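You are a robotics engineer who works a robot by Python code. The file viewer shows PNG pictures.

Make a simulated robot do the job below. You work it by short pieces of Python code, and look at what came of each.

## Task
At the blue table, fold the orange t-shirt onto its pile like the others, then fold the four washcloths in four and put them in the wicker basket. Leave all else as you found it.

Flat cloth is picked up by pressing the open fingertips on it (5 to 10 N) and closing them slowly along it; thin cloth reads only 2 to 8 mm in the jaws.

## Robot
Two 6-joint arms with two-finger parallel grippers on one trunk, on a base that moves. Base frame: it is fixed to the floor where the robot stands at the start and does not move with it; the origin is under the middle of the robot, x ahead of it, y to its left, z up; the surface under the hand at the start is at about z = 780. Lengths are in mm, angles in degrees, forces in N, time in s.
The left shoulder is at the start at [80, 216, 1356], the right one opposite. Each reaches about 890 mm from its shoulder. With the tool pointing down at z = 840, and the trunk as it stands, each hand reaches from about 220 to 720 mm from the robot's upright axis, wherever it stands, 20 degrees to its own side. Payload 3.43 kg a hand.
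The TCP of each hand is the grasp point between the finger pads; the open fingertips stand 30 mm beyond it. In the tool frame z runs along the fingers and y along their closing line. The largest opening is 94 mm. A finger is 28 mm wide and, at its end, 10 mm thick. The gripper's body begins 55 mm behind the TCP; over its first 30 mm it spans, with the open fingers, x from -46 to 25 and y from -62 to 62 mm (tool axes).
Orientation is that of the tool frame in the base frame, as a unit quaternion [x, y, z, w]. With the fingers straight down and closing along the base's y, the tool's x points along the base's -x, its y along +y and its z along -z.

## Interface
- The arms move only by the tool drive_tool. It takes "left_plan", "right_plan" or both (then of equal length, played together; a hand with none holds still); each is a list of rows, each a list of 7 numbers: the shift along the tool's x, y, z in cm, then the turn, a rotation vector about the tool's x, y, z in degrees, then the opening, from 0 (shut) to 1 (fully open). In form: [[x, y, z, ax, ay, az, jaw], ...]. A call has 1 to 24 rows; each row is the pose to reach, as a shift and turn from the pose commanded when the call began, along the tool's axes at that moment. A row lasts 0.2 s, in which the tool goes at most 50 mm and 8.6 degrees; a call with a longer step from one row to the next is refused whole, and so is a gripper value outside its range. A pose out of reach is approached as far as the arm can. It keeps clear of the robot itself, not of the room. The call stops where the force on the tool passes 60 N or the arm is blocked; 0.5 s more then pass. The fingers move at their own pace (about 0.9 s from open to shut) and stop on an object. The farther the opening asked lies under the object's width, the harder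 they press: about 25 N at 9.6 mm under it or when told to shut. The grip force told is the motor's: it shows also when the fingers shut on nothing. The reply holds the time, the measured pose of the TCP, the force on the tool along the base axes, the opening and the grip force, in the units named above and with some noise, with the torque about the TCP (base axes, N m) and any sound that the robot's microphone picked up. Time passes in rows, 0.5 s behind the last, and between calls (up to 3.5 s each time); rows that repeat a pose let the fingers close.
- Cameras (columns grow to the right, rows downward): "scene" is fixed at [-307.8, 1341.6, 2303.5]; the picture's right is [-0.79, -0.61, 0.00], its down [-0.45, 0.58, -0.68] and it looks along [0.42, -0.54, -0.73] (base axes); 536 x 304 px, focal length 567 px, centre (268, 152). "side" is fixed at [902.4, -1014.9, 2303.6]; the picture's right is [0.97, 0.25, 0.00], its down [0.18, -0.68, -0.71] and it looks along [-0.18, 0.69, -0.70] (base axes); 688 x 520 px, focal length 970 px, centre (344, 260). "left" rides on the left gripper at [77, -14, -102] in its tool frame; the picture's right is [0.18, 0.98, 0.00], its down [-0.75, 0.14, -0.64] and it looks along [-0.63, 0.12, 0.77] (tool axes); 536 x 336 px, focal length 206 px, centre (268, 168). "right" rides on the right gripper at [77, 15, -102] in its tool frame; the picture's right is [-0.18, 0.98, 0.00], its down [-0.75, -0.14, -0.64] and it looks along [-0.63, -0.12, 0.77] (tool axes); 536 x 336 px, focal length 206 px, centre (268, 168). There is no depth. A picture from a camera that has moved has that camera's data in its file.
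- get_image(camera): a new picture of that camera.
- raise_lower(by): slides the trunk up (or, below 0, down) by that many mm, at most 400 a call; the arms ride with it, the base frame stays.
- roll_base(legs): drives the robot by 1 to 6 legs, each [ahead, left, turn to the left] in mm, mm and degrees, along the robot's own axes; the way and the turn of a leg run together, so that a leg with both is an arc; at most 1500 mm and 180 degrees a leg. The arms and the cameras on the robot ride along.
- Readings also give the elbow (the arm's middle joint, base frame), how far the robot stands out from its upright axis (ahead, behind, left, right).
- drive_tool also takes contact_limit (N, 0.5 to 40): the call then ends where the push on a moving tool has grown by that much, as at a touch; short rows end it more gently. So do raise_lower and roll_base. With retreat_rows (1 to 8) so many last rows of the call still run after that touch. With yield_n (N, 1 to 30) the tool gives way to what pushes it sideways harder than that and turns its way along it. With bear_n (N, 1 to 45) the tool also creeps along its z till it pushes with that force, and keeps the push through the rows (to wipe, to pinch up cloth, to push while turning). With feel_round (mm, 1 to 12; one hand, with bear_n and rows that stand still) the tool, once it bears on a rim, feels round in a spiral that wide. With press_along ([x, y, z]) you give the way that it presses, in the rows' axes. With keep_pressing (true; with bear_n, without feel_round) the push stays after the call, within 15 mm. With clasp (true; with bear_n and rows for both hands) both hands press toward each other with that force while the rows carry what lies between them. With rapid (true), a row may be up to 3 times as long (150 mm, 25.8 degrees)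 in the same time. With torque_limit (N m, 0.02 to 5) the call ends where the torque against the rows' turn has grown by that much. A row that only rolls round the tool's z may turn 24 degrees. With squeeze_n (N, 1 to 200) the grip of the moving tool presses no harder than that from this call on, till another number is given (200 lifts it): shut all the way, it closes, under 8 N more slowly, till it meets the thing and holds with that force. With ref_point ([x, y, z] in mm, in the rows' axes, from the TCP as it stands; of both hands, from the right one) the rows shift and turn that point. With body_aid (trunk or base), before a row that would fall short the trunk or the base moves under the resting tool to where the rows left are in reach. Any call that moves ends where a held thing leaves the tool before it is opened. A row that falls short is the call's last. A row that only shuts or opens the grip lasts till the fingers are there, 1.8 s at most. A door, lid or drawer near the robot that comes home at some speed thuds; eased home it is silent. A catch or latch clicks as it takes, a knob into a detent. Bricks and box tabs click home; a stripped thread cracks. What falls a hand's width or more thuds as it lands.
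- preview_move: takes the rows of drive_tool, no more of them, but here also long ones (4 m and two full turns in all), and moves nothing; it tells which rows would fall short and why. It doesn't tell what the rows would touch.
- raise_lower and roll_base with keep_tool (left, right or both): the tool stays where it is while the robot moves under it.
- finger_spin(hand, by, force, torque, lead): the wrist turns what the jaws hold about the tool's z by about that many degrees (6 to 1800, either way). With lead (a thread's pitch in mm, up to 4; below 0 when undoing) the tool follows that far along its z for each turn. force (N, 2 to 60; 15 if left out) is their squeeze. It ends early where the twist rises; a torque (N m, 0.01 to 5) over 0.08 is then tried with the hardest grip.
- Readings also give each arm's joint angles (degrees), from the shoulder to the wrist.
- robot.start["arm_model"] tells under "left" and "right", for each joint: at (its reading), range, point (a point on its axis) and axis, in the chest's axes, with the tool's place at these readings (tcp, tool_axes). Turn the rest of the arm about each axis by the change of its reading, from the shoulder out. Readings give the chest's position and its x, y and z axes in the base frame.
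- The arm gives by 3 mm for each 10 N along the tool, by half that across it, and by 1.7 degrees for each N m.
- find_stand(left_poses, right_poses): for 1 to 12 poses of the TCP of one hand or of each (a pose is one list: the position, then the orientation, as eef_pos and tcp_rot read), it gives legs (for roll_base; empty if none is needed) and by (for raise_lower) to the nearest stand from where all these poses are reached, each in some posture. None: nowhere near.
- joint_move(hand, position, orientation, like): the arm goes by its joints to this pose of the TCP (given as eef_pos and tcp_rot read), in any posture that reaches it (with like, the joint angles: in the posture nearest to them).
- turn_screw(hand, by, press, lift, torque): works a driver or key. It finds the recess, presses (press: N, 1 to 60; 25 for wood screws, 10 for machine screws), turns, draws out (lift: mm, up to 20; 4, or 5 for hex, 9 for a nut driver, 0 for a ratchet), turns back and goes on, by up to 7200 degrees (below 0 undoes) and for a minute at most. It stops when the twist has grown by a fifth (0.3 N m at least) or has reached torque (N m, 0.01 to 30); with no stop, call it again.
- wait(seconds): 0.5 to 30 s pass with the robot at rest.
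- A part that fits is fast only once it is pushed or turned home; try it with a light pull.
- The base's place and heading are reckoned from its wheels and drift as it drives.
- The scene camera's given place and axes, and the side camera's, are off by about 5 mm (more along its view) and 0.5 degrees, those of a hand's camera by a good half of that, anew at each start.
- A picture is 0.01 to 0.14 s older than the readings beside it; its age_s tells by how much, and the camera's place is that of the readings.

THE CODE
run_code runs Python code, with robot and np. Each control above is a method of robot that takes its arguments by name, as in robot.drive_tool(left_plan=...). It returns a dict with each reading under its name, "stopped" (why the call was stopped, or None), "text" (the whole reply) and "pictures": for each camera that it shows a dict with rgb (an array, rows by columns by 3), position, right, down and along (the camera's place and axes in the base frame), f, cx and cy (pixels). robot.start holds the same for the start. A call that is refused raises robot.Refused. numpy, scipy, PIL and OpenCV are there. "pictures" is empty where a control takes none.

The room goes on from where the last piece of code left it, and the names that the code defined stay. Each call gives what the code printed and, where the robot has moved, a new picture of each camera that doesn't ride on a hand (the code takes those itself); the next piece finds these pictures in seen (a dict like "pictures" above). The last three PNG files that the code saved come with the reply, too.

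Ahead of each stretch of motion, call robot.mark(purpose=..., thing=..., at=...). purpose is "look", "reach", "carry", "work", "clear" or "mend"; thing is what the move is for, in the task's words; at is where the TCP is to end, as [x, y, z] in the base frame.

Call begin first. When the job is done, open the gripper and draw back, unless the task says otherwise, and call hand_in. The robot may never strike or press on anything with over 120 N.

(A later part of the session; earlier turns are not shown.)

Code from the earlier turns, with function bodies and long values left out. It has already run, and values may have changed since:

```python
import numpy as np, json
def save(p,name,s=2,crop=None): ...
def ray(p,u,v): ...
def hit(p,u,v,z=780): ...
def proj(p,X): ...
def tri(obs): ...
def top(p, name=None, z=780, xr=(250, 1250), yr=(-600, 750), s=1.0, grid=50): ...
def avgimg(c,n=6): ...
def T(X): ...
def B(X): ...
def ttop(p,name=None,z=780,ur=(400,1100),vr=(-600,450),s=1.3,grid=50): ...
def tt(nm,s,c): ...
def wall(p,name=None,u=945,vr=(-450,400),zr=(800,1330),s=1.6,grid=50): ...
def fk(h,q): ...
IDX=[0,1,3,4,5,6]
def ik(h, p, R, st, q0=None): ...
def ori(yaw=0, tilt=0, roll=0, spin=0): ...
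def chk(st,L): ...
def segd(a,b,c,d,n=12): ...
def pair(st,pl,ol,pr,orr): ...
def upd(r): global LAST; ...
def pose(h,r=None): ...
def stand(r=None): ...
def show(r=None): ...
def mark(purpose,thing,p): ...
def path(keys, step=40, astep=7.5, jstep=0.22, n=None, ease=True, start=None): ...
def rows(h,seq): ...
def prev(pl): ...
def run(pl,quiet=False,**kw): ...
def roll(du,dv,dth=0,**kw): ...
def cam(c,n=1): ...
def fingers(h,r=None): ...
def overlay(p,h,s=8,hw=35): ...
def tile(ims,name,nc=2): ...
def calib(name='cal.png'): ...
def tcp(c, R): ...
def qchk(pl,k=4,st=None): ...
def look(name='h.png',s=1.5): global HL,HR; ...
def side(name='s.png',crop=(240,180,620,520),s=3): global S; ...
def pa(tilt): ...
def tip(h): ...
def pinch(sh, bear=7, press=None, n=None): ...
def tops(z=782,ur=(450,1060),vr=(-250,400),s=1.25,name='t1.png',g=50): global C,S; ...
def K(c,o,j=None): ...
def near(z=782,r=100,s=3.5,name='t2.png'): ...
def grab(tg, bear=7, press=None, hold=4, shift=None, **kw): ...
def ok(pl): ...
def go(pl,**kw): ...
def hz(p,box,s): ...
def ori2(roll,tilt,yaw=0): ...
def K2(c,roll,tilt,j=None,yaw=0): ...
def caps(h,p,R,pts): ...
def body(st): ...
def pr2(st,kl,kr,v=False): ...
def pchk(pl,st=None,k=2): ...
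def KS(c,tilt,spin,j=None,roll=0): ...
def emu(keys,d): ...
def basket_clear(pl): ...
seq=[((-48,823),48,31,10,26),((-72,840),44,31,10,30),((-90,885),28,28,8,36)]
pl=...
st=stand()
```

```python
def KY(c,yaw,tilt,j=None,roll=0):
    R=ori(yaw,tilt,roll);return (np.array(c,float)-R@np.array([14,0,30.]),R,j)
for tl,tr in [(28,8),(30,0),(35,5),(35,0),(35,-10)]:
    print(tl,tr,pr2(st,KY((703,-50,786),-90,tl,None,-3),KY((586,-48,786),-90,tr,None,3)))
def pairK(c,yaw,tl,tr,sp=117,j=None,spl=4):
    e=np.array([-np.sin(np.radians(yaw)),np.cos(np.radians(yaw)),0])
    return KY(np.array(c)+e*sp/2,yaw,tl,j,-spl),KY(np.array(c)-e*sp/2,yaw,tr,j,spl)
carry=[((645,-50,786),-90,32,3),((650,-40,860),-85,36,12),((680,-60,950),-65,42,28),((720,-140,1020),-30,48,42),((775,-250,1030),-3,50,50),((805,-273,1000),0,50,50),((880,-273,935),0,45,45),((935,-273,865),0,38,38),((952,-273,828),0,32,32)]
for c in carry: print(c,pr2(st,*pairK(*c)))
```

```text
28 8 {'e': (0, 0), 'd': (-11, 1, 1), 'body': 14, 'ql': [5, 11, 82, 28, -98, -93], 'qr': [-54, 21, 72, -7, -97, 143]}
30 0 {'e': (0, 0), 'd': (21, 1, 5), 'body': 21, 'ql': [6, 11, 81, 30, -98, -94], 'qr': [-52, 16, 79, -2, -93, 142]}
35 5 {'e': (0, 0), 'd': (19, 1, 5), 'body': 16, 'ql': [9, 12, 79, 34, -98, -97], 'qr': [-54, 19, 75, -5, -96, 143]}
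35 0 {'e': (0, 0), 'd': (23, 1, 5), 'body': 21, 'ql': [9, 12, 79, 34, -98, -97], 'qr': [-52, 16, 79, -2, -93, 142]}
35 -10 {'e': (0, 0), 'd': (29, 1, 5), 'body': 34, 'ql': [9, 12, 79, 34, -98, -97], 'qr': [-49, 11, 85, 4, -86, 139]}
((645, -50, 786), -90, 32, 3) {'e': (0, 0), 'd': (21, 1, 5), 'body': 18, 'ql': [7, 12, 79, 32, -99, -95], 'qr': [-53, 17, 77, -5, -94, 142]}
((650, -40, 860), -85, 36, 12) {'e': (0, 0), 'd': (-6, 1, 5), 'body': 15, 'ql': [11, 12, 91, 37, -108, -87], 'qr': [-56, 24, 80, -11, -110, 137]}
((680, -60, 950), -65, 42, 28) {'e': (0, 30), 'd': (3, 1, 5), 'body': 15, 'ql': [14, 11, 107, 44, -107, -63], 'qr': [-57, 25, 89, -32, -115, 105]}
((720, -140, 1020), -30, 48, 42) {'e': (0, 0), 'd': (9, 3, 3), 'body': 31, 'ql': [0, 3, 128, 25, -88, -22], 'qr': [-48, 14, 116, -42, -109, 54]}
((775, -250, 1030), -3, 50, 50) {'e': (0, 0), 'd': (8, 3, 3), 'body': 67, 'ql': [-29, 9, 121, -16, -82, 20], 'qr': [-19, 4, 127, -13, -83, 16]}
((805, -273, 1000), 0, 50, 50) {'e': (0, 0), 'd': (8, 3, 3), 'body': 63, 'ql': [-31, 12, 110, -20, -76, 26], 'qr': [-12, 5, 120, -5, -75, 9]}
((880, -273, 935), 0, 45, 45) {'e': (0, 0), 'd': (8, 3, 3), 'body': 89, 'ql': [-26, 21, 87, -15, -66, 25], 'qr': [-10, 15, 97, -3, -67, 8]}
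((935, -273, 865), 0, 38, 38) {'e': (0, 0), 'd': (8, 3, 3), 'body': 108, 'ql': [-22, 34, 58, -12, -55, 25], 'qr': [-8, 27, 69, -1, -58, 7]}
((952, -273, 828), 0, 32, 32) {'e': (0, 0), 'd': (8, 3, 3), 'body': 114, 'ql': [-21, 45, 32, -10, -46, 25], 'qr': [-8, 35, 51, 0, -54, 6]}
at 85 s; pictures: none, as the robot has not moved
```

```python
pl=path({'left':[KY((600,10,885),-40,22,36,10),KY((690,10,865),-80,32,36,0),KY((712,-48,818),-90,32,36,-3)],
         'right':[KY((695,-150,905),-30,-5,36,10),KY((610,-140,890),-70,-5,36,5),KY((575,-48,818),-90,0,36,3)]},step=38)
pchk(pl);prev(pl);print(basket_clear(pl))
def emu2(pre,cs):
    ks=[pairK(*c[:4]) for c in cs]
    keys={'left':[k for k in pre['left']]+[k[0] for k in ks],'right':[k for k in pre['right']]+[k[1] for k in ks]}
    emu(keys,[(0,0,0)]*len(pre['left'])+[(0,0,c[4]) for c in cs])
pre={h:pl[h][2::3]+[pl[h][-1]] for h in pl};print(len(pre['left']))
carry=[((645,-50,786),-90,32,0,0),((645,-50,866),-90,32,0,80),((660,-55,920),-80,38,12,80),((690,-80,980),-60,43,28,80),((725,-150,1020),-30,48,42,80),((775,-250,1030),-3,50,50,80),((805,-273,1000),0,50,50,80),((805,-273,1000),0,50,50,0),((880,-273,935),0,45,45,0),((935,-273,865),0,38,38,0),((952,-273,828),0,33,33,0)]
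emu2(pre,carry)
```

```text
0 [573. -86. 915.] [ 724. -116.  918.] {'e': (0, 0), 'd': (19, 4, 5), 'body': 55, 'ql': [-42, -16, 125, -36, -100, 22], 'qr': [-28, 19, 90, 18, -90, 37]}
2 [578. -45. 917.] [ 721. -138.  925.] {'e': (0, 0), 'd': (42, 4, 5), 'body': 81, 'ql': [-27, -21, 132, -23, -90, 3], 'qr': [-28, 20, 91, 14, -98, 44]}
4 [587. -11. 918.] [ 715. -156.  931.] {'e': (0, 0), 'd': (74, 4, 5), 'body': 83, 'ql': [-8, -22, 134, -6, -87, -22], 'qr': [-28, 21, 92, 11, -104, 53]}
6 [600.   5. 918.] [ 705. -163.  933.] {'e': (0, 0), 'd': (84, 4, 5), 'body': 81, 'ql': [5, -18, 132, 9, -91, -43], 'qr': [-28, 20, 93, 10, -108, 63]}
8 [625.  10. 915.] [ 683. -162.  932.] {'e': (0, 0), 'd': (78, 4, 5), 'body': 72, 'ql': [13, -11, 125, 21, -98, -59], 'qr': [-30, 17, 97, 9, -109, 76]}
10 [657.  13. 909.] [ 650. -160.  927.] {'e': (0, 0), 'd': (85, 4, 5), 'body': 60, 'ql': [16, -2, 114, 29, -104, -73], 'qr': [-33, 13, 103, 7, -109, 91]}
12 [684.  14. 900.] [ 620. -157.  921.] {'e': (0, 0), 'd': (97, 3, 5), 'body': 55, 'ql': [17, 5, 103, 33, -107, -84], 'qr': [-37, 10, 107, 4, -110, 106]}
14 [699.   4. 887.] [ 599. -139.  904.] {'e': (0, 0), 'd': (84, 3, 5), 'body': 48, 'ql': [15, 9, 95, 34, -108, -90], 'qr': [-42, 9, 105, 1, -108, 119]}
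16 [710. -27. 863.] [581. -89. 868.] {'e': (0, 0), 'd': (25, 1, 5), 'body': 30, 'ql': [10, 12, 88, 33, -105, -92], 'qr': [-50, 12, 93, -2, -102, 135]}
17 [714. -44. 851.] [573. -62. 848.] {'e': (0, 0), 'd': (11, 1, 5), 'body': 20, 'ql': [7, 13, 84, 32, -103, -92], 'qr': [-53, 15, 86, -2, -99, 142]}
N 18 left hand would fall short: row 18 (row 18: the arm would meet the other arm; short by 11.0 mm and 1.0 degrees; another posture of the arm reaches the last pose; with body_aid the robot looks for a place from which the rows are in reach)
69.38891423862032
7
every row is in reach
at 85 s; pictures: scene, side
```

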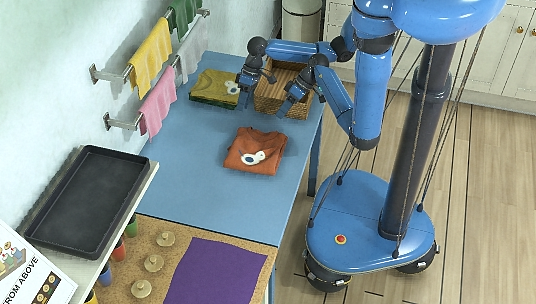

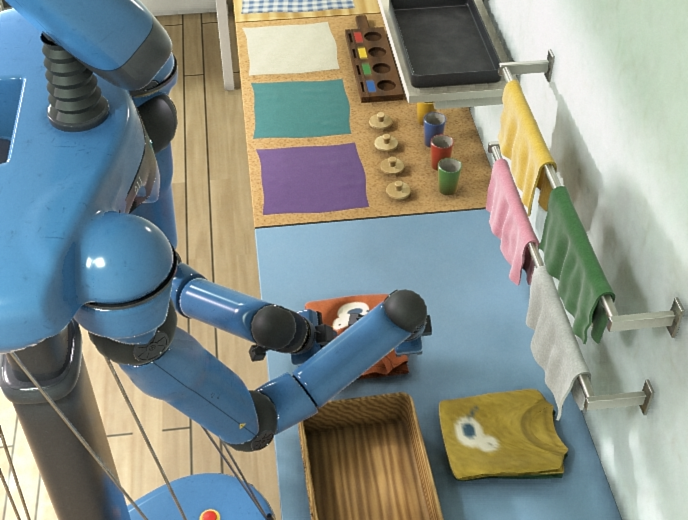

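```python
for dz in (50,70):
    s=(st[0],st[1],st[2],st[3]+dz)
    print(dz,pr2(s,KY((712,-48,818),-90,32,36,-3),KY((575,-48,818),-90,0,36,3)),pr2(s,*pairK((645,-50,786),-90,32,0)))
    carry=[((645,-50,786),-90,32,0,dz),((647,-50,826),-89,33,1,dz),((650,-52,866),-86,35,5,dz),((660,-55,920),-80,38,12,dz),((690,-80,980),-60,43,28,dz),((725,-150,1020),-30,48,42,dz),((775,-250,1030),-3,50,50,dz),((805,-273,1000),0,50,50,dz),((880,-273,935),0,45,45,dz),((945,-273,900),0,40,40,dz),((945,-273,900-dz),0,40,40,0),((952,-273,828),0,33,33,0)]
    for c in carry: print('  ',c,pr2((st[0],st[1],st[2],st[3]+c[4]),*pairK(*c[:4])))
    pre={h:[(k[0]-np.array([0,0,dz]),k[1]) for k in pl[h][2::3]] for h in pl}
    emu2(pre,carry)
```

```text
50 {'e': (0, 0), 'd': (30, 1, 1), 'body': 25, 'ql': [7, 13, 75, 31, -95, -97], 'qr': [-53, 15, 77, -2, -90, 143]} {'e': (0, 0), 'd': (29, 3, 3), 'body': 27, 'ql': [7, 14, 68, 31, -91, -100], 'qr': [-52, 17, 69, -3, -83, 142]}
   ((645, -50, 786), -90, 32, 0, 50) {'e': (0, 0), 'd': (29, 3, 3), 'body': 27, 'ql': [7, 14, 68, 31, -91, -100], 'qr': [-52, 17, 69, -3, -83, 142]}
   ((647, -50, 826), -89, 33, 1, 50) {'e': (0, 0), 'd': (28, 1, 5), 'body': 26, 'ql': [8, 12, 77, 32, -97, -96], 'qr': [-52, 16, 77, -4, -91, 141]}
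   ((650, -52, 866), -86, 35, 5, 50) {'e': (0, 0), 'd': (15, 1, 5), 'body': 26, 'ql': [9, 12, 84, 35, -102, -91], 'qr': [-53, 18, 82, -6, -101, 137]}
   ((660, -55, 920), -80, 38, 12, 50) {'e': (0, 0), 'd': (4, 1, 5), 'body': 26, 'ql': [11, 11, 93, 40, -106, -81], 'qr': [-53, 22, 85, -12, -112, 129]}
   ((690, -80, 980), -60, 43, 28, 50) {'e': (0, 11), 'd': (14, 3, 3), 'body': 25, 'ql': [11, 8, 106, 42, -99, -60], 'qr': [-54, 22, 91, -31, -115, 99]}
   ((725, -150, 1020), -30, 48, 42, 50) {'e': (0, 0), 'd': (9, 3, 3), 'body': 44, 'ql': [-2, 0, 121, 24, -79, -25], 'qr': [-46, 10, 112, -40, -101, 59]}
   ((775, -250, 1030), -3, 50, 50, 50) {'e': (0, 0), 'd': (8, 3, 3), 'body': 76, 'ql': [-29, 5, 115, -17, -73, 22], 'qr': [-19, 0, 122, -13, -73, 18]}
   ((805, -273, 1000), 0, 50, 50, 50) {'e': (0, 0), 'd': (8, 3, 3), 'body': 69, 'ql': [-31, 9, 105, -21, -68, 29], 'qr': [-12, 2, 114, -6, -66, 10]}
   ((880, -273, 935), 0, 45, 45, 50) {'e': (0, 0), 'd': (8, 3, 3), 'body': 94, 'ql': [-26, 20, 80, -17, -58, 28], 'qr': [-10, 14, 89, -3, -58, 8]}
   ((945, -273, 900), 0, 40, 40, 50) {'e': (0, 0), 'd': (8, 3, 3), 'body': 116, 'ql': [-22, 35, 52, -14, -49, 26], 'qr': [-8, 28, 65, -2, -52, 7]}
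   ((945, -273, 850), 0, 40, 40, 0) {'e': (0, 0), 'd': (8, 3, 3), 'body': 109, 'ql': [-22, 35, 52, -14, -49, 26], 'qr': [-8, 28, 65, -2, -52, 7]}
   ((952, -273, 828), 0, 33, 33, 0) {'e': (0, 0), 'd': (8, 3, 3), 'body': 114, 'ql': [-21, 44, 34, -10, -46, 25], 'qr': [-8, 34, 52, 0, -53, 7]}
right hand would fall short: row 10, 11, 12 (row 10: the arm would meet the other arm; short by 50.0 mm and 8.0 degrees; another posture of the arm reaches the last pose; with body_aid the robot looks for a place from which the rows are in reach)
70 {'e': (0, 0), 'd': (30, 1, 1), 'body': 27, 'ql': [7, 14, 70, 31, -91, -99], 'qr': [-53, 16, 73, -2, -86, 143]} {'e': (0, 0), 'd': (29, 3, 3), 'body': 28, 'ql': [7, 15, 63, 31, -87, -102], 'qr': [-52, 17, 64, -3, -79, 143]}
   ((645, -50, 786), -90, 32, 0, 70) {'e': (0, 0), 'd': (29, 3, 3), 'body': 28, 'ql': [7, 15, 63, 31, -87, -102], 'qr': [-52, 17, 64, -3, -79, 143]}
   ((647, -50, 826), -89, 33, 1, 70) {'e': (0, 0), 'd': (29, 3, 3), 'body': 28, 'ql': [8, 13, 72, 32, -94, -98], 'qr': [-52, 17, 73, -4, -88, 141]}
   ((650, -52, 866), -86, 35, 5, 70) {'e': (0, 0), 'd': (22, 1, 5), 'body': 27, 'ql': [9, 12, 81, 35, -99, -93], 'qr': [-53, 18, 78, -6, -97, 138]}
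   ((660, -55, 920), -80, 38, 12, 70) {'e': (0, 0), 'd': (10, 1, 5), 'body': 27, 'ql': [11, 11, 90, 39, -103, -84], 'qr': [-53, 21, 82, -12, -109, 129]}
   ((690, -80, 980), -60, 43, 28, 70) {'e': (0, 1), 'd': (14, 3, 3), 'body': 28, 'ql': [11, 8, 103, 42, -97, -62], 'qr': [-54, 22, 88, -30, -115, 101]}
   ((725, -150, 1020), -30, 48, 42, 70) {'e': (0, 0), 'd': (9, 3, 3), 'body': 53, 'ql': [-2, -1, 119, 25, -76, -26], 'qr': [-46, 9, 110, -40, -99, 61]}
   ((775, -250, 1030), -3, 50, 50, 70) {'e': (0, 0), 'd': (8, 3, 3), 'body': 82, 'ql': [-29, 4, 113, -17, -70, 23], 'qr': [-19, -1, 119, -13, -70, 19]}
   ((805, -273, 1000), 0, 50, 50, 70) {'e': (0, 0), 'd': (8, 3, 3), 'body': 74, 'ql': [-31, 8, 102, -22, -65, 30], 'qr': [-12, 1, 111, -6, -62, 10]}
   ((880, -273, 935), 0, 45, 45, 70) {'e': (0, 0), 'd': (8, 3, 3), 'body': 97, 'ql': [-26, 20, 77, -17, -55, 29], 'qr': [-10, 13, 86, -3, -55, 9]}
   ((945, -273, 900), 0, 40, 40, 70) {'e': (0, 0), 'd': (8, 3, 3), 'body': 119, 'ql': [-22, 36, 46, -15, -44, 28], 'qr': [-8, 28, 60, -2, -48, 7]}
   ((945, -273, 830), 0, 40, 40, 0) {'e': (0, 0), 'd': (8, 3, 3), 'body': 109, 'ql': [-22, 36, 46, -15, -44, 28], 'qr': [-8, 28, 60, -2, -48, 7]}
   ((952, -273, 828), 0, 33, 33, 0) {'e': (0, 0), 'd': (8, 3, 3), 'body': 114, 'ql': [-21, 44, 34, -10, -46, 25], 'qr': [-8, 34, 52, 0, -53, 7]}
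right hand would fall short: row 10 (row 10: the arm would meet the other arm; short by 13.0 mm and 2.0 degrees; another posture of the arm reaches the last pose; with body_aid the robot looks for a place from which the rows are in reach)
at 85 s; pictures: scene, side
```

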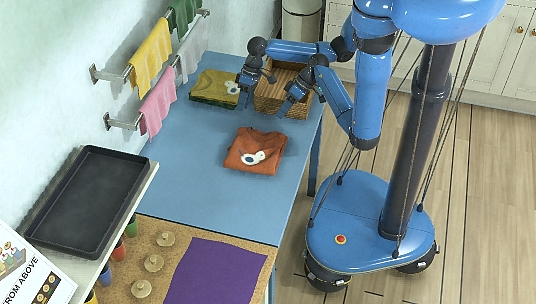

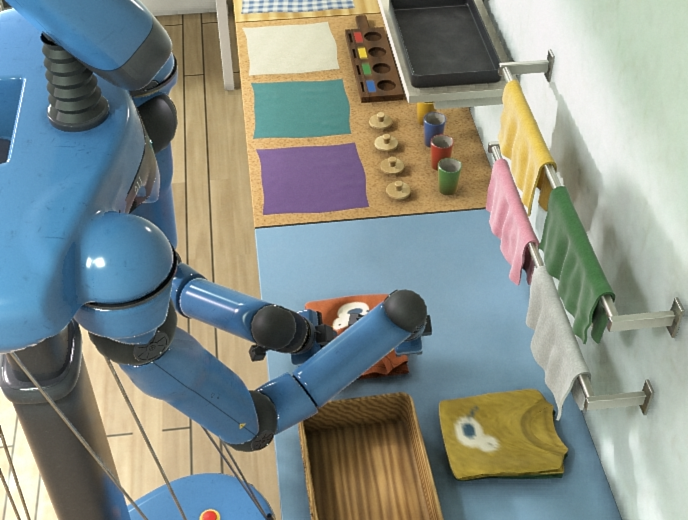

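```python
mark('reach','orange t-shirt',(714,-48,850))
upd(robot.raise_lower(by=70))
pl=path({'left':[KY((605,0,925),-40,22,36,10),KY((690,5,875),-80,32,36,0),KY((712,-48,820),-90,32,36,-3)],
         'right':[KY((690,-145,940),-30,-5,36,10),KY((610,-130,895),-70,-5,36,5),KY((575,-48,820),-90,0,36,3)]},step=38)
print(basket_clear(pl))
go(pl);look();near(792);tops(795,ur=(450,900),vr=(-250,200),s=1.8)
```

```text
72.89017317520609
t 90.7 stopped None stand [ 2.1200e+02 -2.0460e+02 -2.0000e-01  1.4378e+03]
  left [713.  -44.6 853.5] zdir [-0.05 -0.53 -0.85] F [-2.9  0.2  0.3] w 34.7 g 0.0 q [  7  14  71  31 -92 -99]
  right [573.1 -61.6 849.9] zdir [ 0.05 -0.01 -1.  ] F [0.2 1.  2.7] w 35.0 g 0.0 q [-53  16  73  -3 -87 143]
   ["left joints allow a turn about the tool's z of: [70.0, -270.0]", "right joints allow a turn about the tool's z of: [30.0, -310.0]"]
at 91 s; pictures: scene, side, h.png, t2.png, t1.png
```

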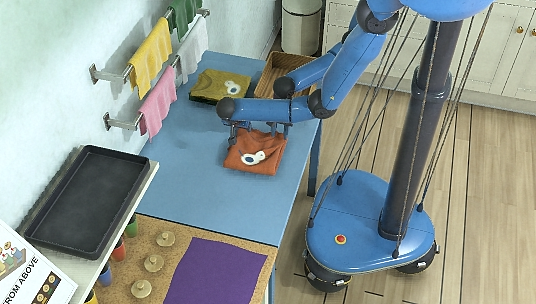

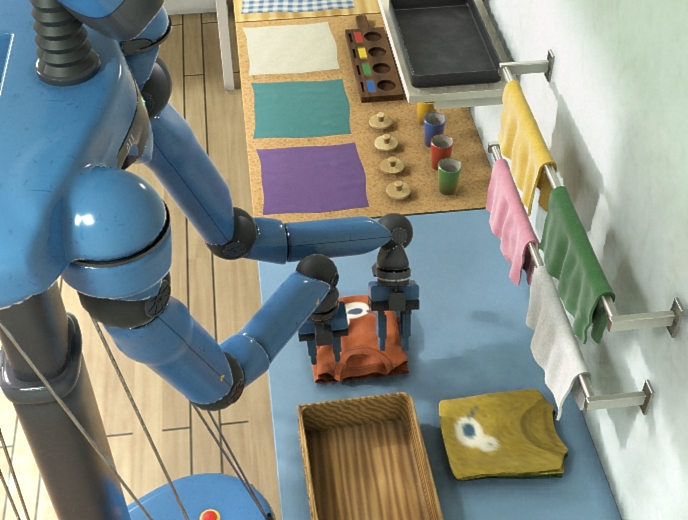

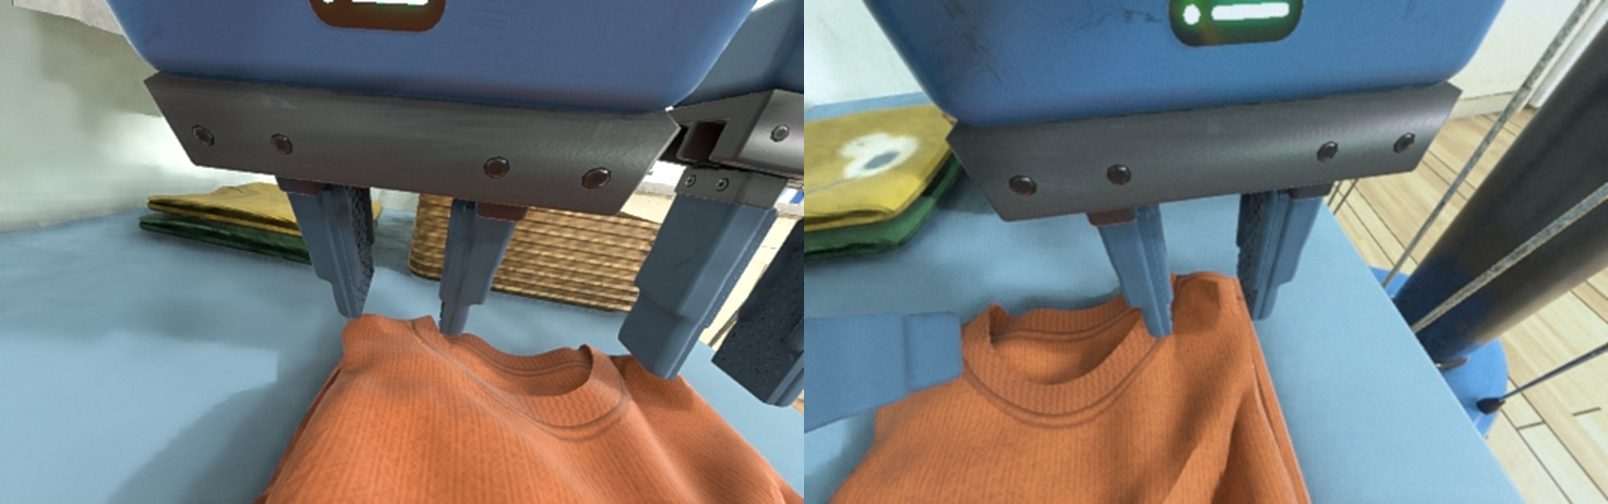

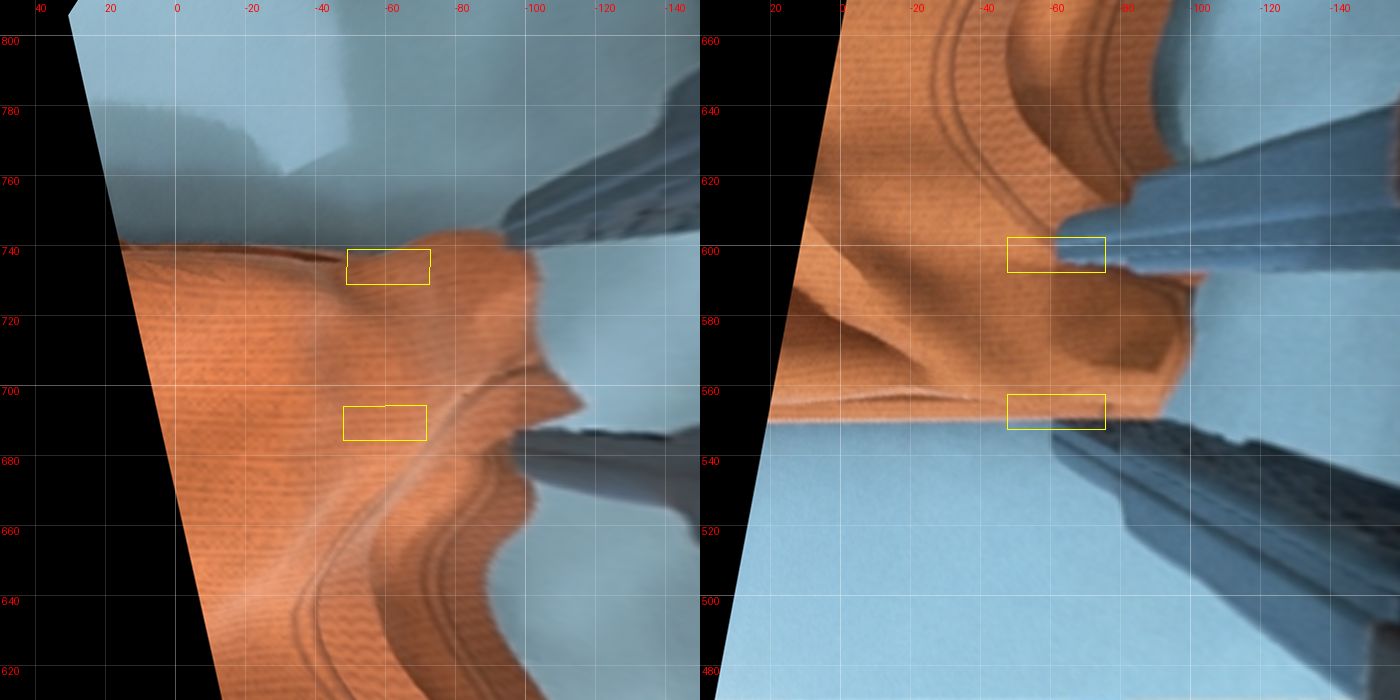

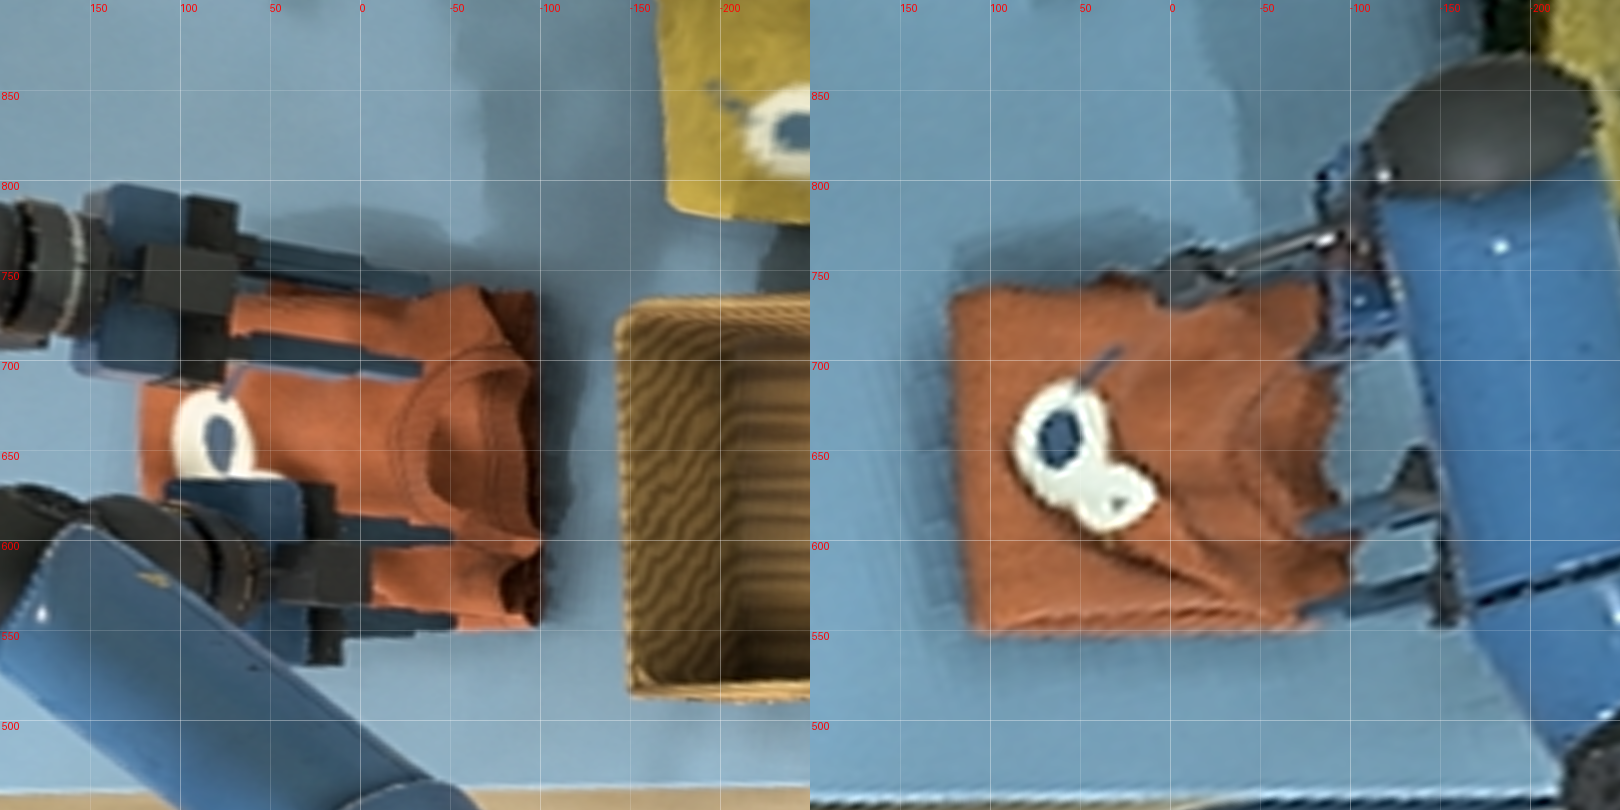

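```python
mark('work','orange t-shirt',(703,-48,818))
grab({'left':KY((712,-53,791),-90,32,None,-2),'right':KY((577,-48,791),-90,0,None,2)},bear=9,press=pa(16),hold=6,shift={'left':(-9,0,0),'right':(8,0,0)})
print(tip('left'),tip('right'));look();side(crop=(270,260,470,420),s=5)
```

```text
t 94.3 stopped None stand [ 2.1060e+02 -2.0530e+02 -2.0000e-01  1.4379e+03]
  left [706.1 -50.6 820.5] zdir [-0.03 -0.53 -0.84] F [ 0.6 -1.3 10. ] w 7.3 g 8.4 q [   7   13   65   32  -85 -102]
  right [584.  -60.6 818.6] zdir [ 0.04  0.   -1.  ] F [-3.3 -0.4  7.1] w 7.0 g 9.6 q [-52  18  63  -2 -80 142]
   ["left joints allow a turn about the tool's z of: [70.0, -270.0]", "right joints allow a turn about the tool's z of: [30.0, -310.0]"]
[705.25677904 -54.79238849 787.67081216] [585.27143548 -60.87489197 788.62387406]
at 95 s; pictures: scene, side, h.png, s.png
```

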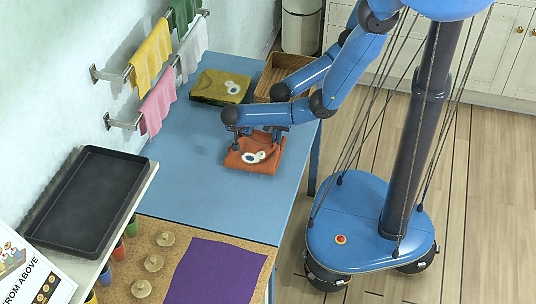

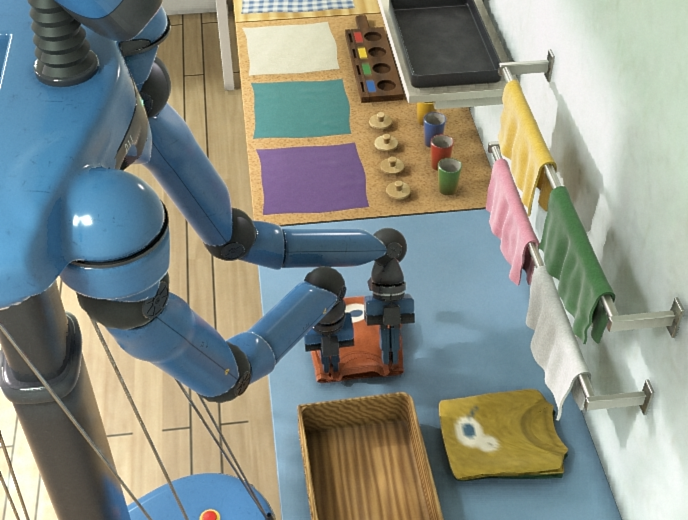

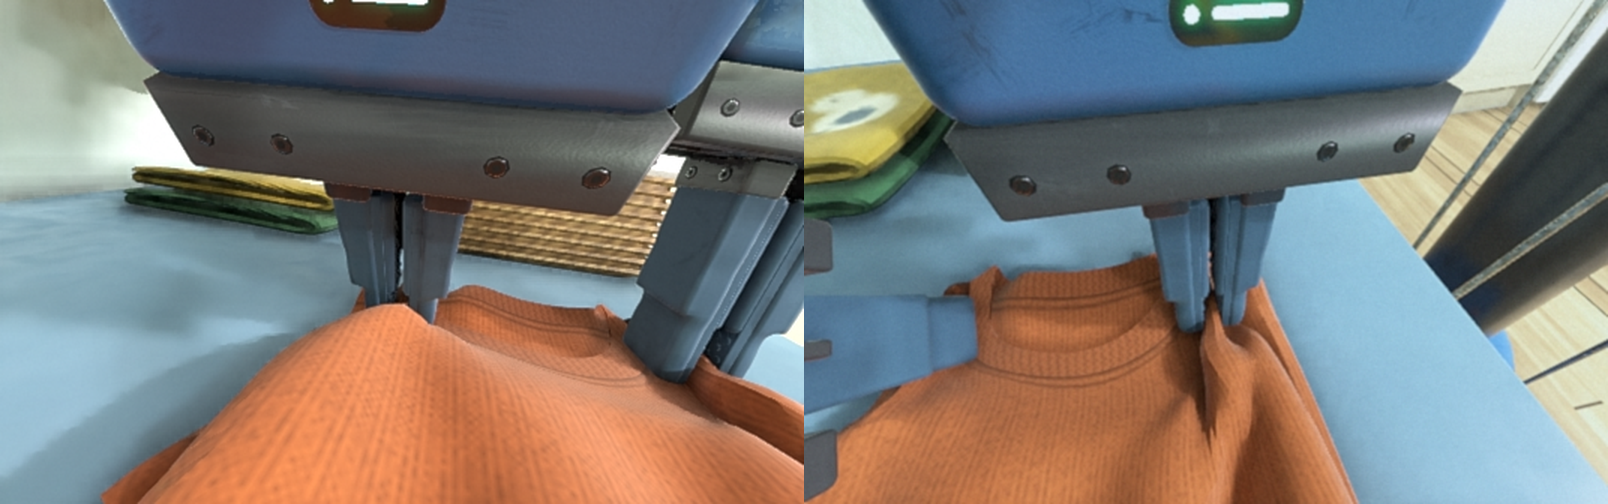

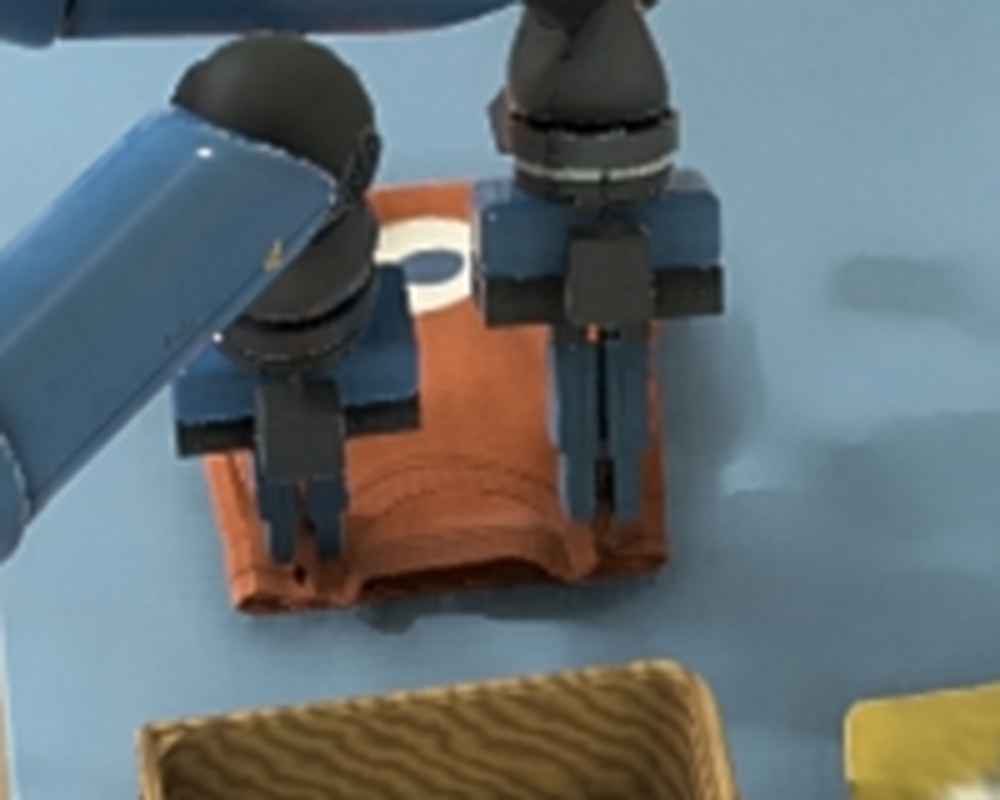

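```python
pl=path({h:[(pose(h)[0]+[0,4,30],pose(h)[1])] for h in('left','right')},step=12)
mark('carry','orange t-shirt',pl['left'][-1][0])
go(pl);look();side(crop=(270,260,470,420),s=5)
```

```text
t 96.7 stopped None stand [ 2.1190e+02 -2.0460e+02 -2.0000e-01  1.4378e+03]
  left [703.4 -46.4 847. ] zdir [-0.04 -0.53 -0.85] F [-2.4 -1.2  0.1] w 6.4 g 6.6 q [  7  12  72  32 -91 -99]
  right [583.9 -56.9 846.7] zdir [ 0.04  0.   -1.  ] F [0.3 0.5 1.2] w 6.7 g 8.4 q [-52  18  70  -2 -86 142]
   ["left joints allow a turn about the tool's z of: [70.0, -270.0]", "right joints allow a turn about the tool's z of: [30.0, -310.0]"]
at 97 s; pictures: scene, side, h.png, s.png
```

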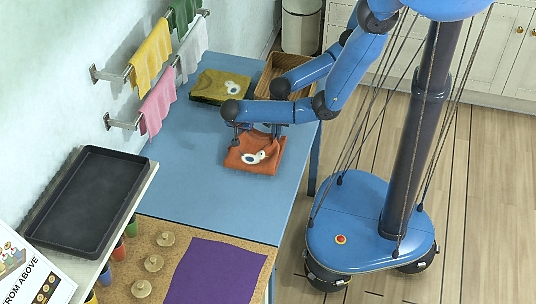

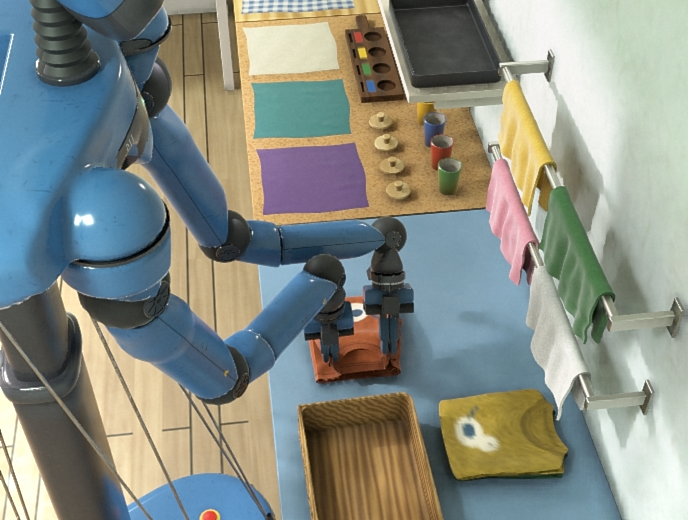

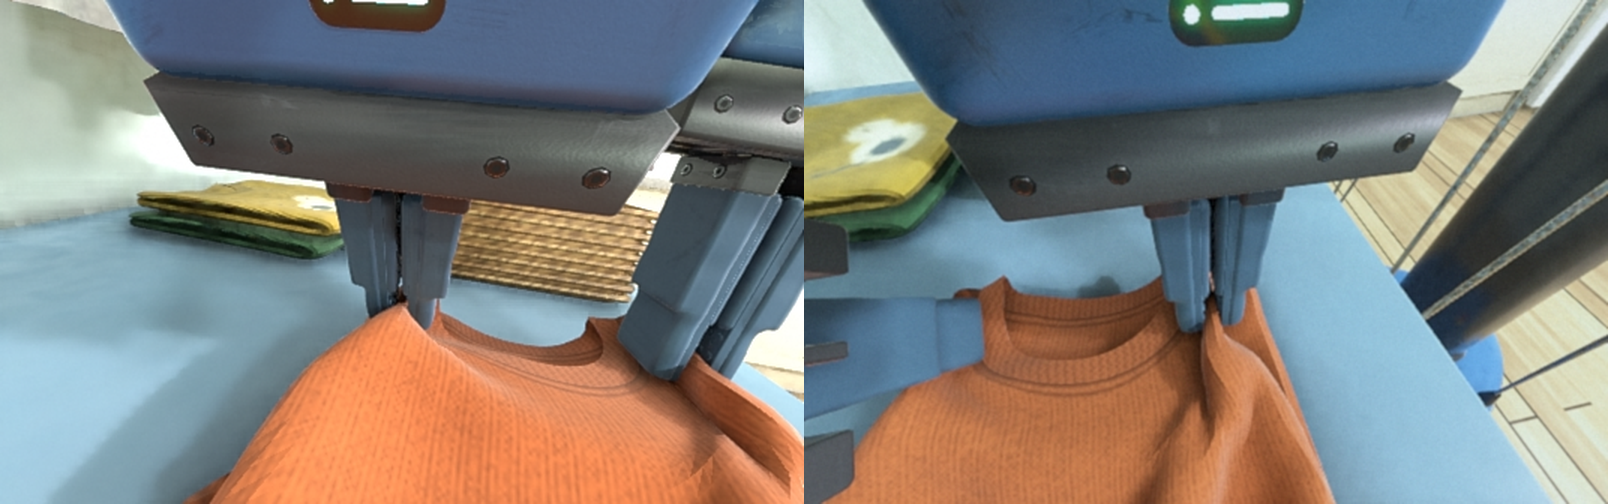

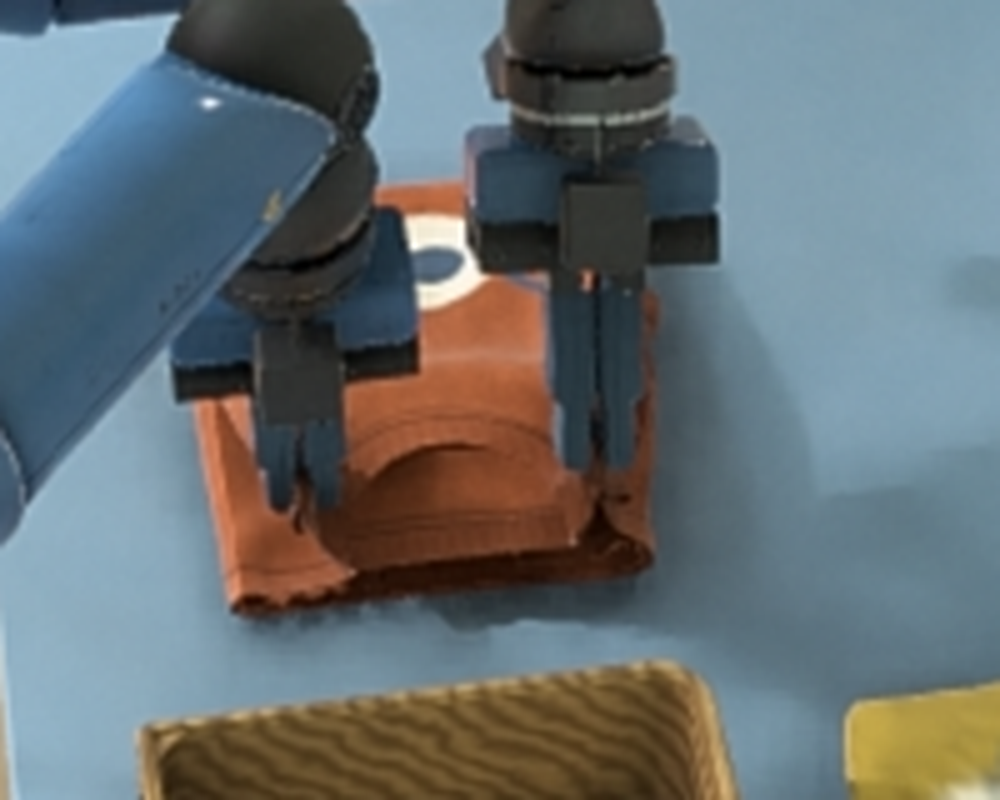

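```python
def KI(c,yaw,tilt,w,roll,s):
    # c: pad corner of the inner finger (tool y sign s)
    R=ori(yaw,tilt,roll);return (np.array(c,float)-R@np.array([14,s*max(w,8)/2,30.]),R,w)
def rl(w): return np.degrees(np.arcsin(6.3/(max(w,16)+10)))
cL=np.array([700,-53,0]);cR=np.array([590,-47,0]);zz=lambda z:np.array([0,0,z])
pl=path({'left':[KI(cL+zz(802),-90,32,0,-2,-1),KI(cL+zz(802),-90,32,47,-rl(47),-1)],'right':[KI(cR+zz(802),-90,0,0,2,1),KI(cR+zz(802),-90,0,47,rl(47),1)]},step=12,jstep=.12)
ws=[47]*6+list(np.linspace(47,13,9)[1:])+[0,0,0]
pl2={'left':[KI(cL+zz(790),-90,32,w,-rl(w),-1) for w in ws],'right':[KI(cR+zz(790),-90,0,w,rl(w),1) for w in ws]}
pl2={h:[(p,R,w/94) for p,R,w in s] for h,s in pl2.items()}
prev({h:pl[h]+pl2[h] for h in pl});pchk(pl2,k=4)
```

```text
N 24 every row is in reach
0 [727. -50. 821.] [563. -61. 817.] {'e': (0, 0), 'd': (36, 1, 1), 'body': 24, 'ql': [6, 21, 54, 31, -86, -103], 'qr': [-55, 15, 68, -5, -79, 146]}
4 [727. -50. 821.] [563. -61. 817.] {'e': (0, 0), 'd': (36, 1, 1), 'body': 24, 'ql': [6, 21, 54, 31, -86, -103], 'qr': [-55, 15, 68, -5, -79, 146]}
8 [721. -50. 821.] [569. -61. 817.] {'e': (0, 0), 'd': (37, 1, 1), 'body': 23, 'ql': [6, 21, 54, 31, -88, -103], 'qr': [-56, 15, 68, -7, -78, 146]}
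12 [715. -50. 820.] [575. -61. 817.] {'e': (0, 0), 'd': (45, 1, 1), 'body': 23, 'ql': [6, 24, 48, 29, -91, -104], 'qr': [-57, 13, 69, -12, -75, 149]}
16 [711. -50. 821.] [579. -61. 818.] {'e': (0, 0), 'd': (44, 1, 1), 'body': 23, 'ql': [6, 24, 49, 29, -92, -104], 'qr': [-57, 14, 69, -12, -75, 149]}
at 97 s; pictures: scene, side
```

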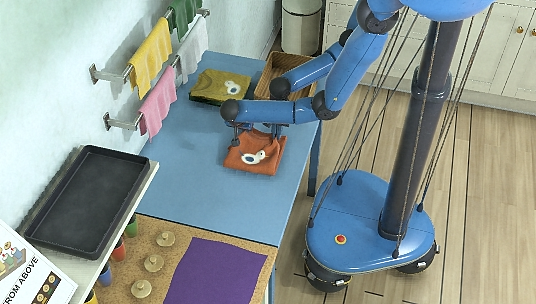

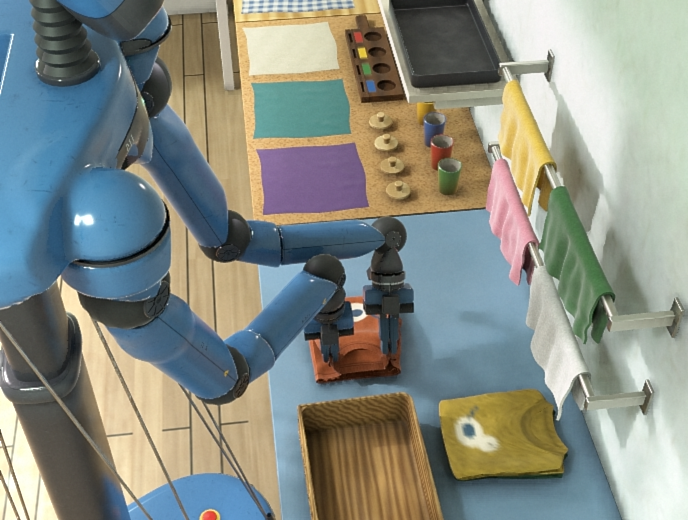

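```python
mark('mend','orange t-shirt',pl['left'][-1][0])
go(pl);look();side(crop=(270,260,470,420),s=5);near(786)
```

```text
t 98.5 stopped None stand [ 2.1200e+02 -2.0460e+02 -2.0000e-01  1.4378e+03]
  left [727.  -50.8 832.7] zdir [-0.1  -0.53 -0.84] F [-3.  -1.1  0. ] w 47.3 g 0.0 q [   6   20   58   31  -89 -102]
  right [564.  -60.5 828.6] zdir [ 0.1   0.   -0.99] F [-0.6  0.9  2.7] w 46.8 g 0.0 q [-55  14  71  -5 -82 146]
   ["left joints allow a turn about the tool's z of: [70.0, -270.0]", "right joints allow a turn about the tool's z of: [20.0, -310.0]"]
at 99 s; pictures: scene, side, h.png, s.png, t2.png
```

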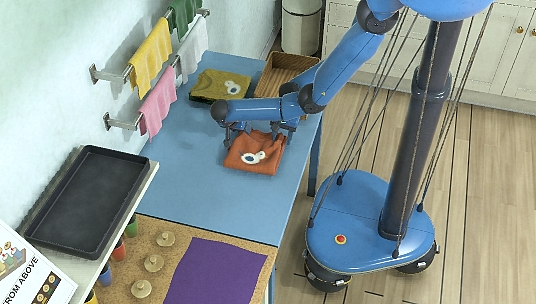

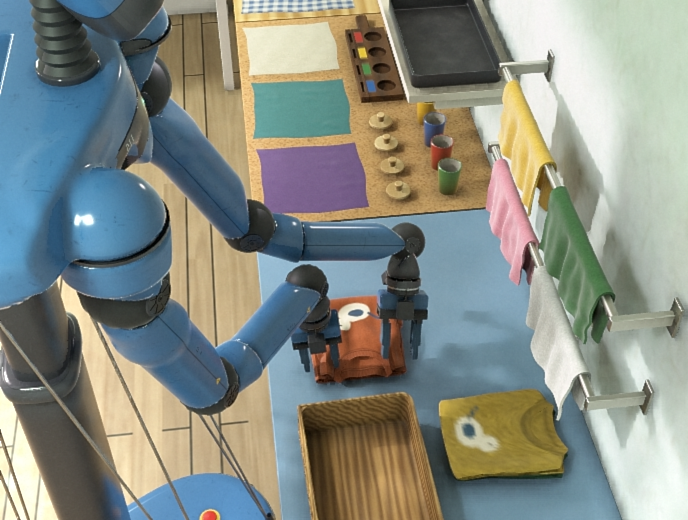

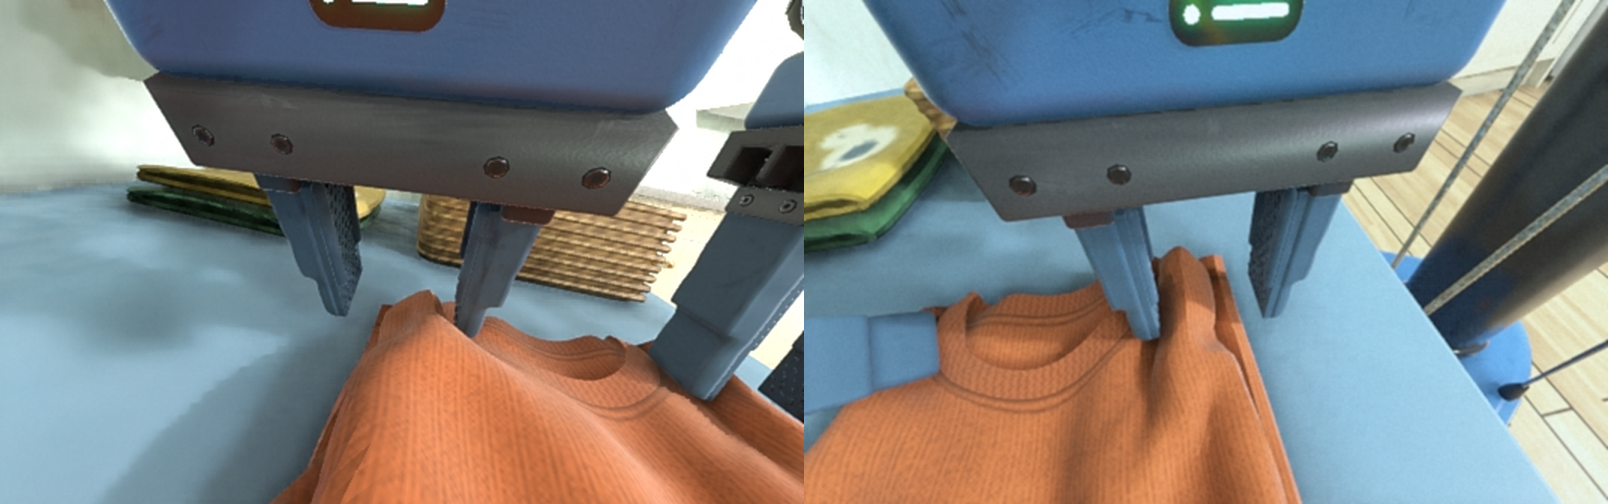

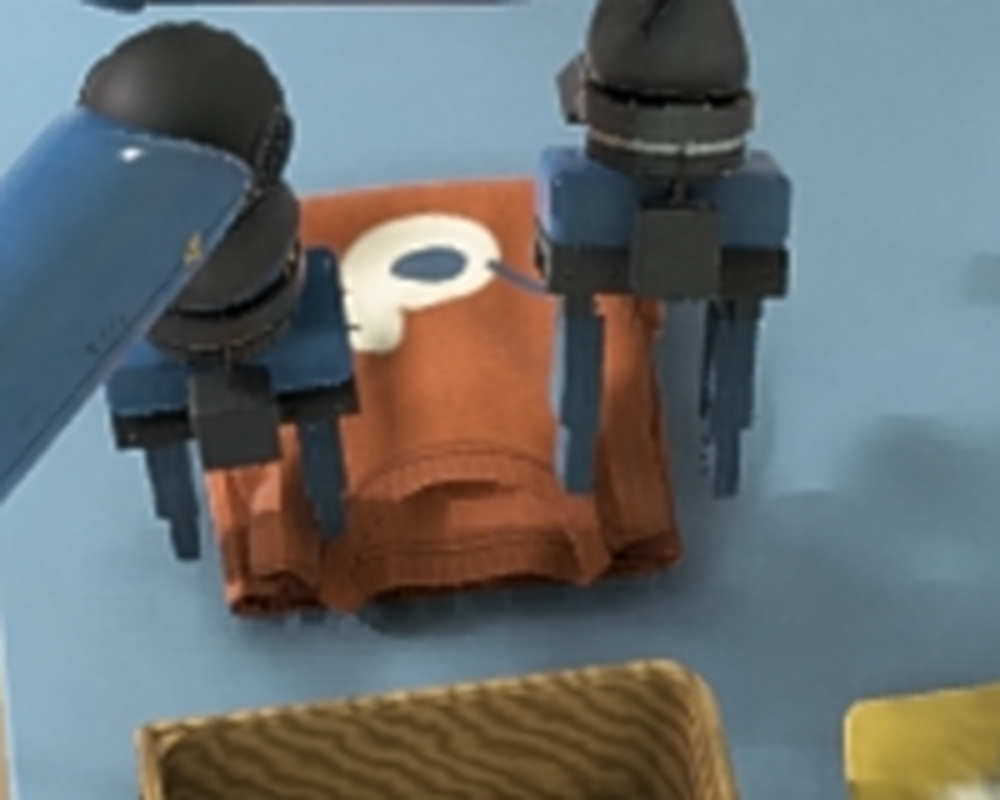

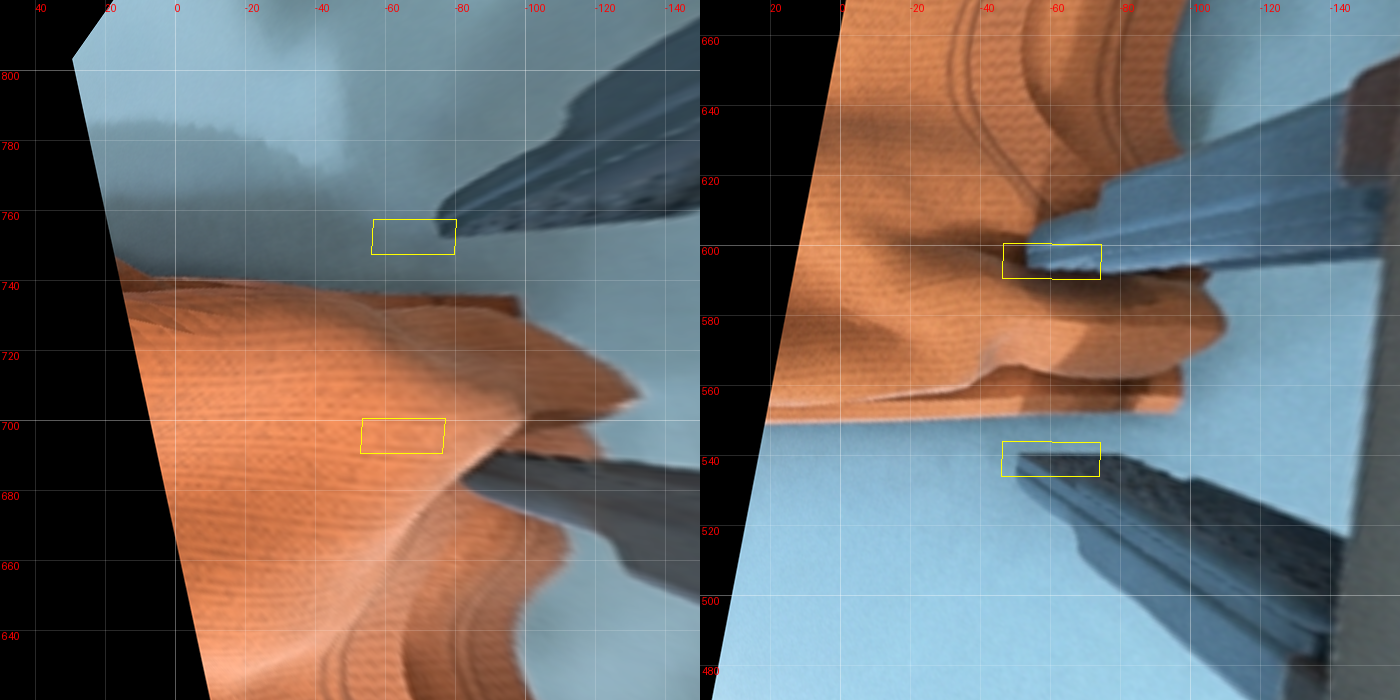

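```python
cL=np.array([698,-53,0])
ws=[47]*7+list(np.linspace(47,13,9)[1:])+[0,0,0]
pl2={'left':[KI(cL+zz(790),-90,32,w,-rl(w),-1) for w in ws],'right':[KI(cR+zz(790),-90,0,w,rl(w),1) for w in ws]}
pl2={h:[(p,R,w/94) for p,R,w in s] for h,s in pl2.items()}
mark('mend','orange t-shirt',pl2['left'][-1][0])
go(pl2,bear_n=13,press_along=pa(16))
print(tip('left'),tip('right'));look();side(crop=(270,260,470,420),s=5)
```

```text
t 102.5 stopped None stand [ 2.0940e+02 -2.0530e+02 -2.0000e-01  1.4379e+03]
  left [710.4 -52.4 817.6] zdir [-0.25 -0.51 -0.82] F [ 0.4 -0.8 14.4] w 7.0 g 21.8 q [   5   24   46   29  -90 -104]
  right [578.9 -57.6 814.7] zdir [ 0.25 -0.   -0.97] F [-2.6 -1.  12.3] w 9.8 g 21.3 q [-57  14  67 -12 -74 149]
   ["left joints allow a turn about the tool's z of: [60.0, -270.0]", "right joints allow a turn about the tool's z of: [20.0, -320.0]"]
[702.99658346 -55.9781568  785.53457471] [586.32271389 -57.29232581 785.63733933]
at 103 s; pictures: scene, side, h.png, s.png
```

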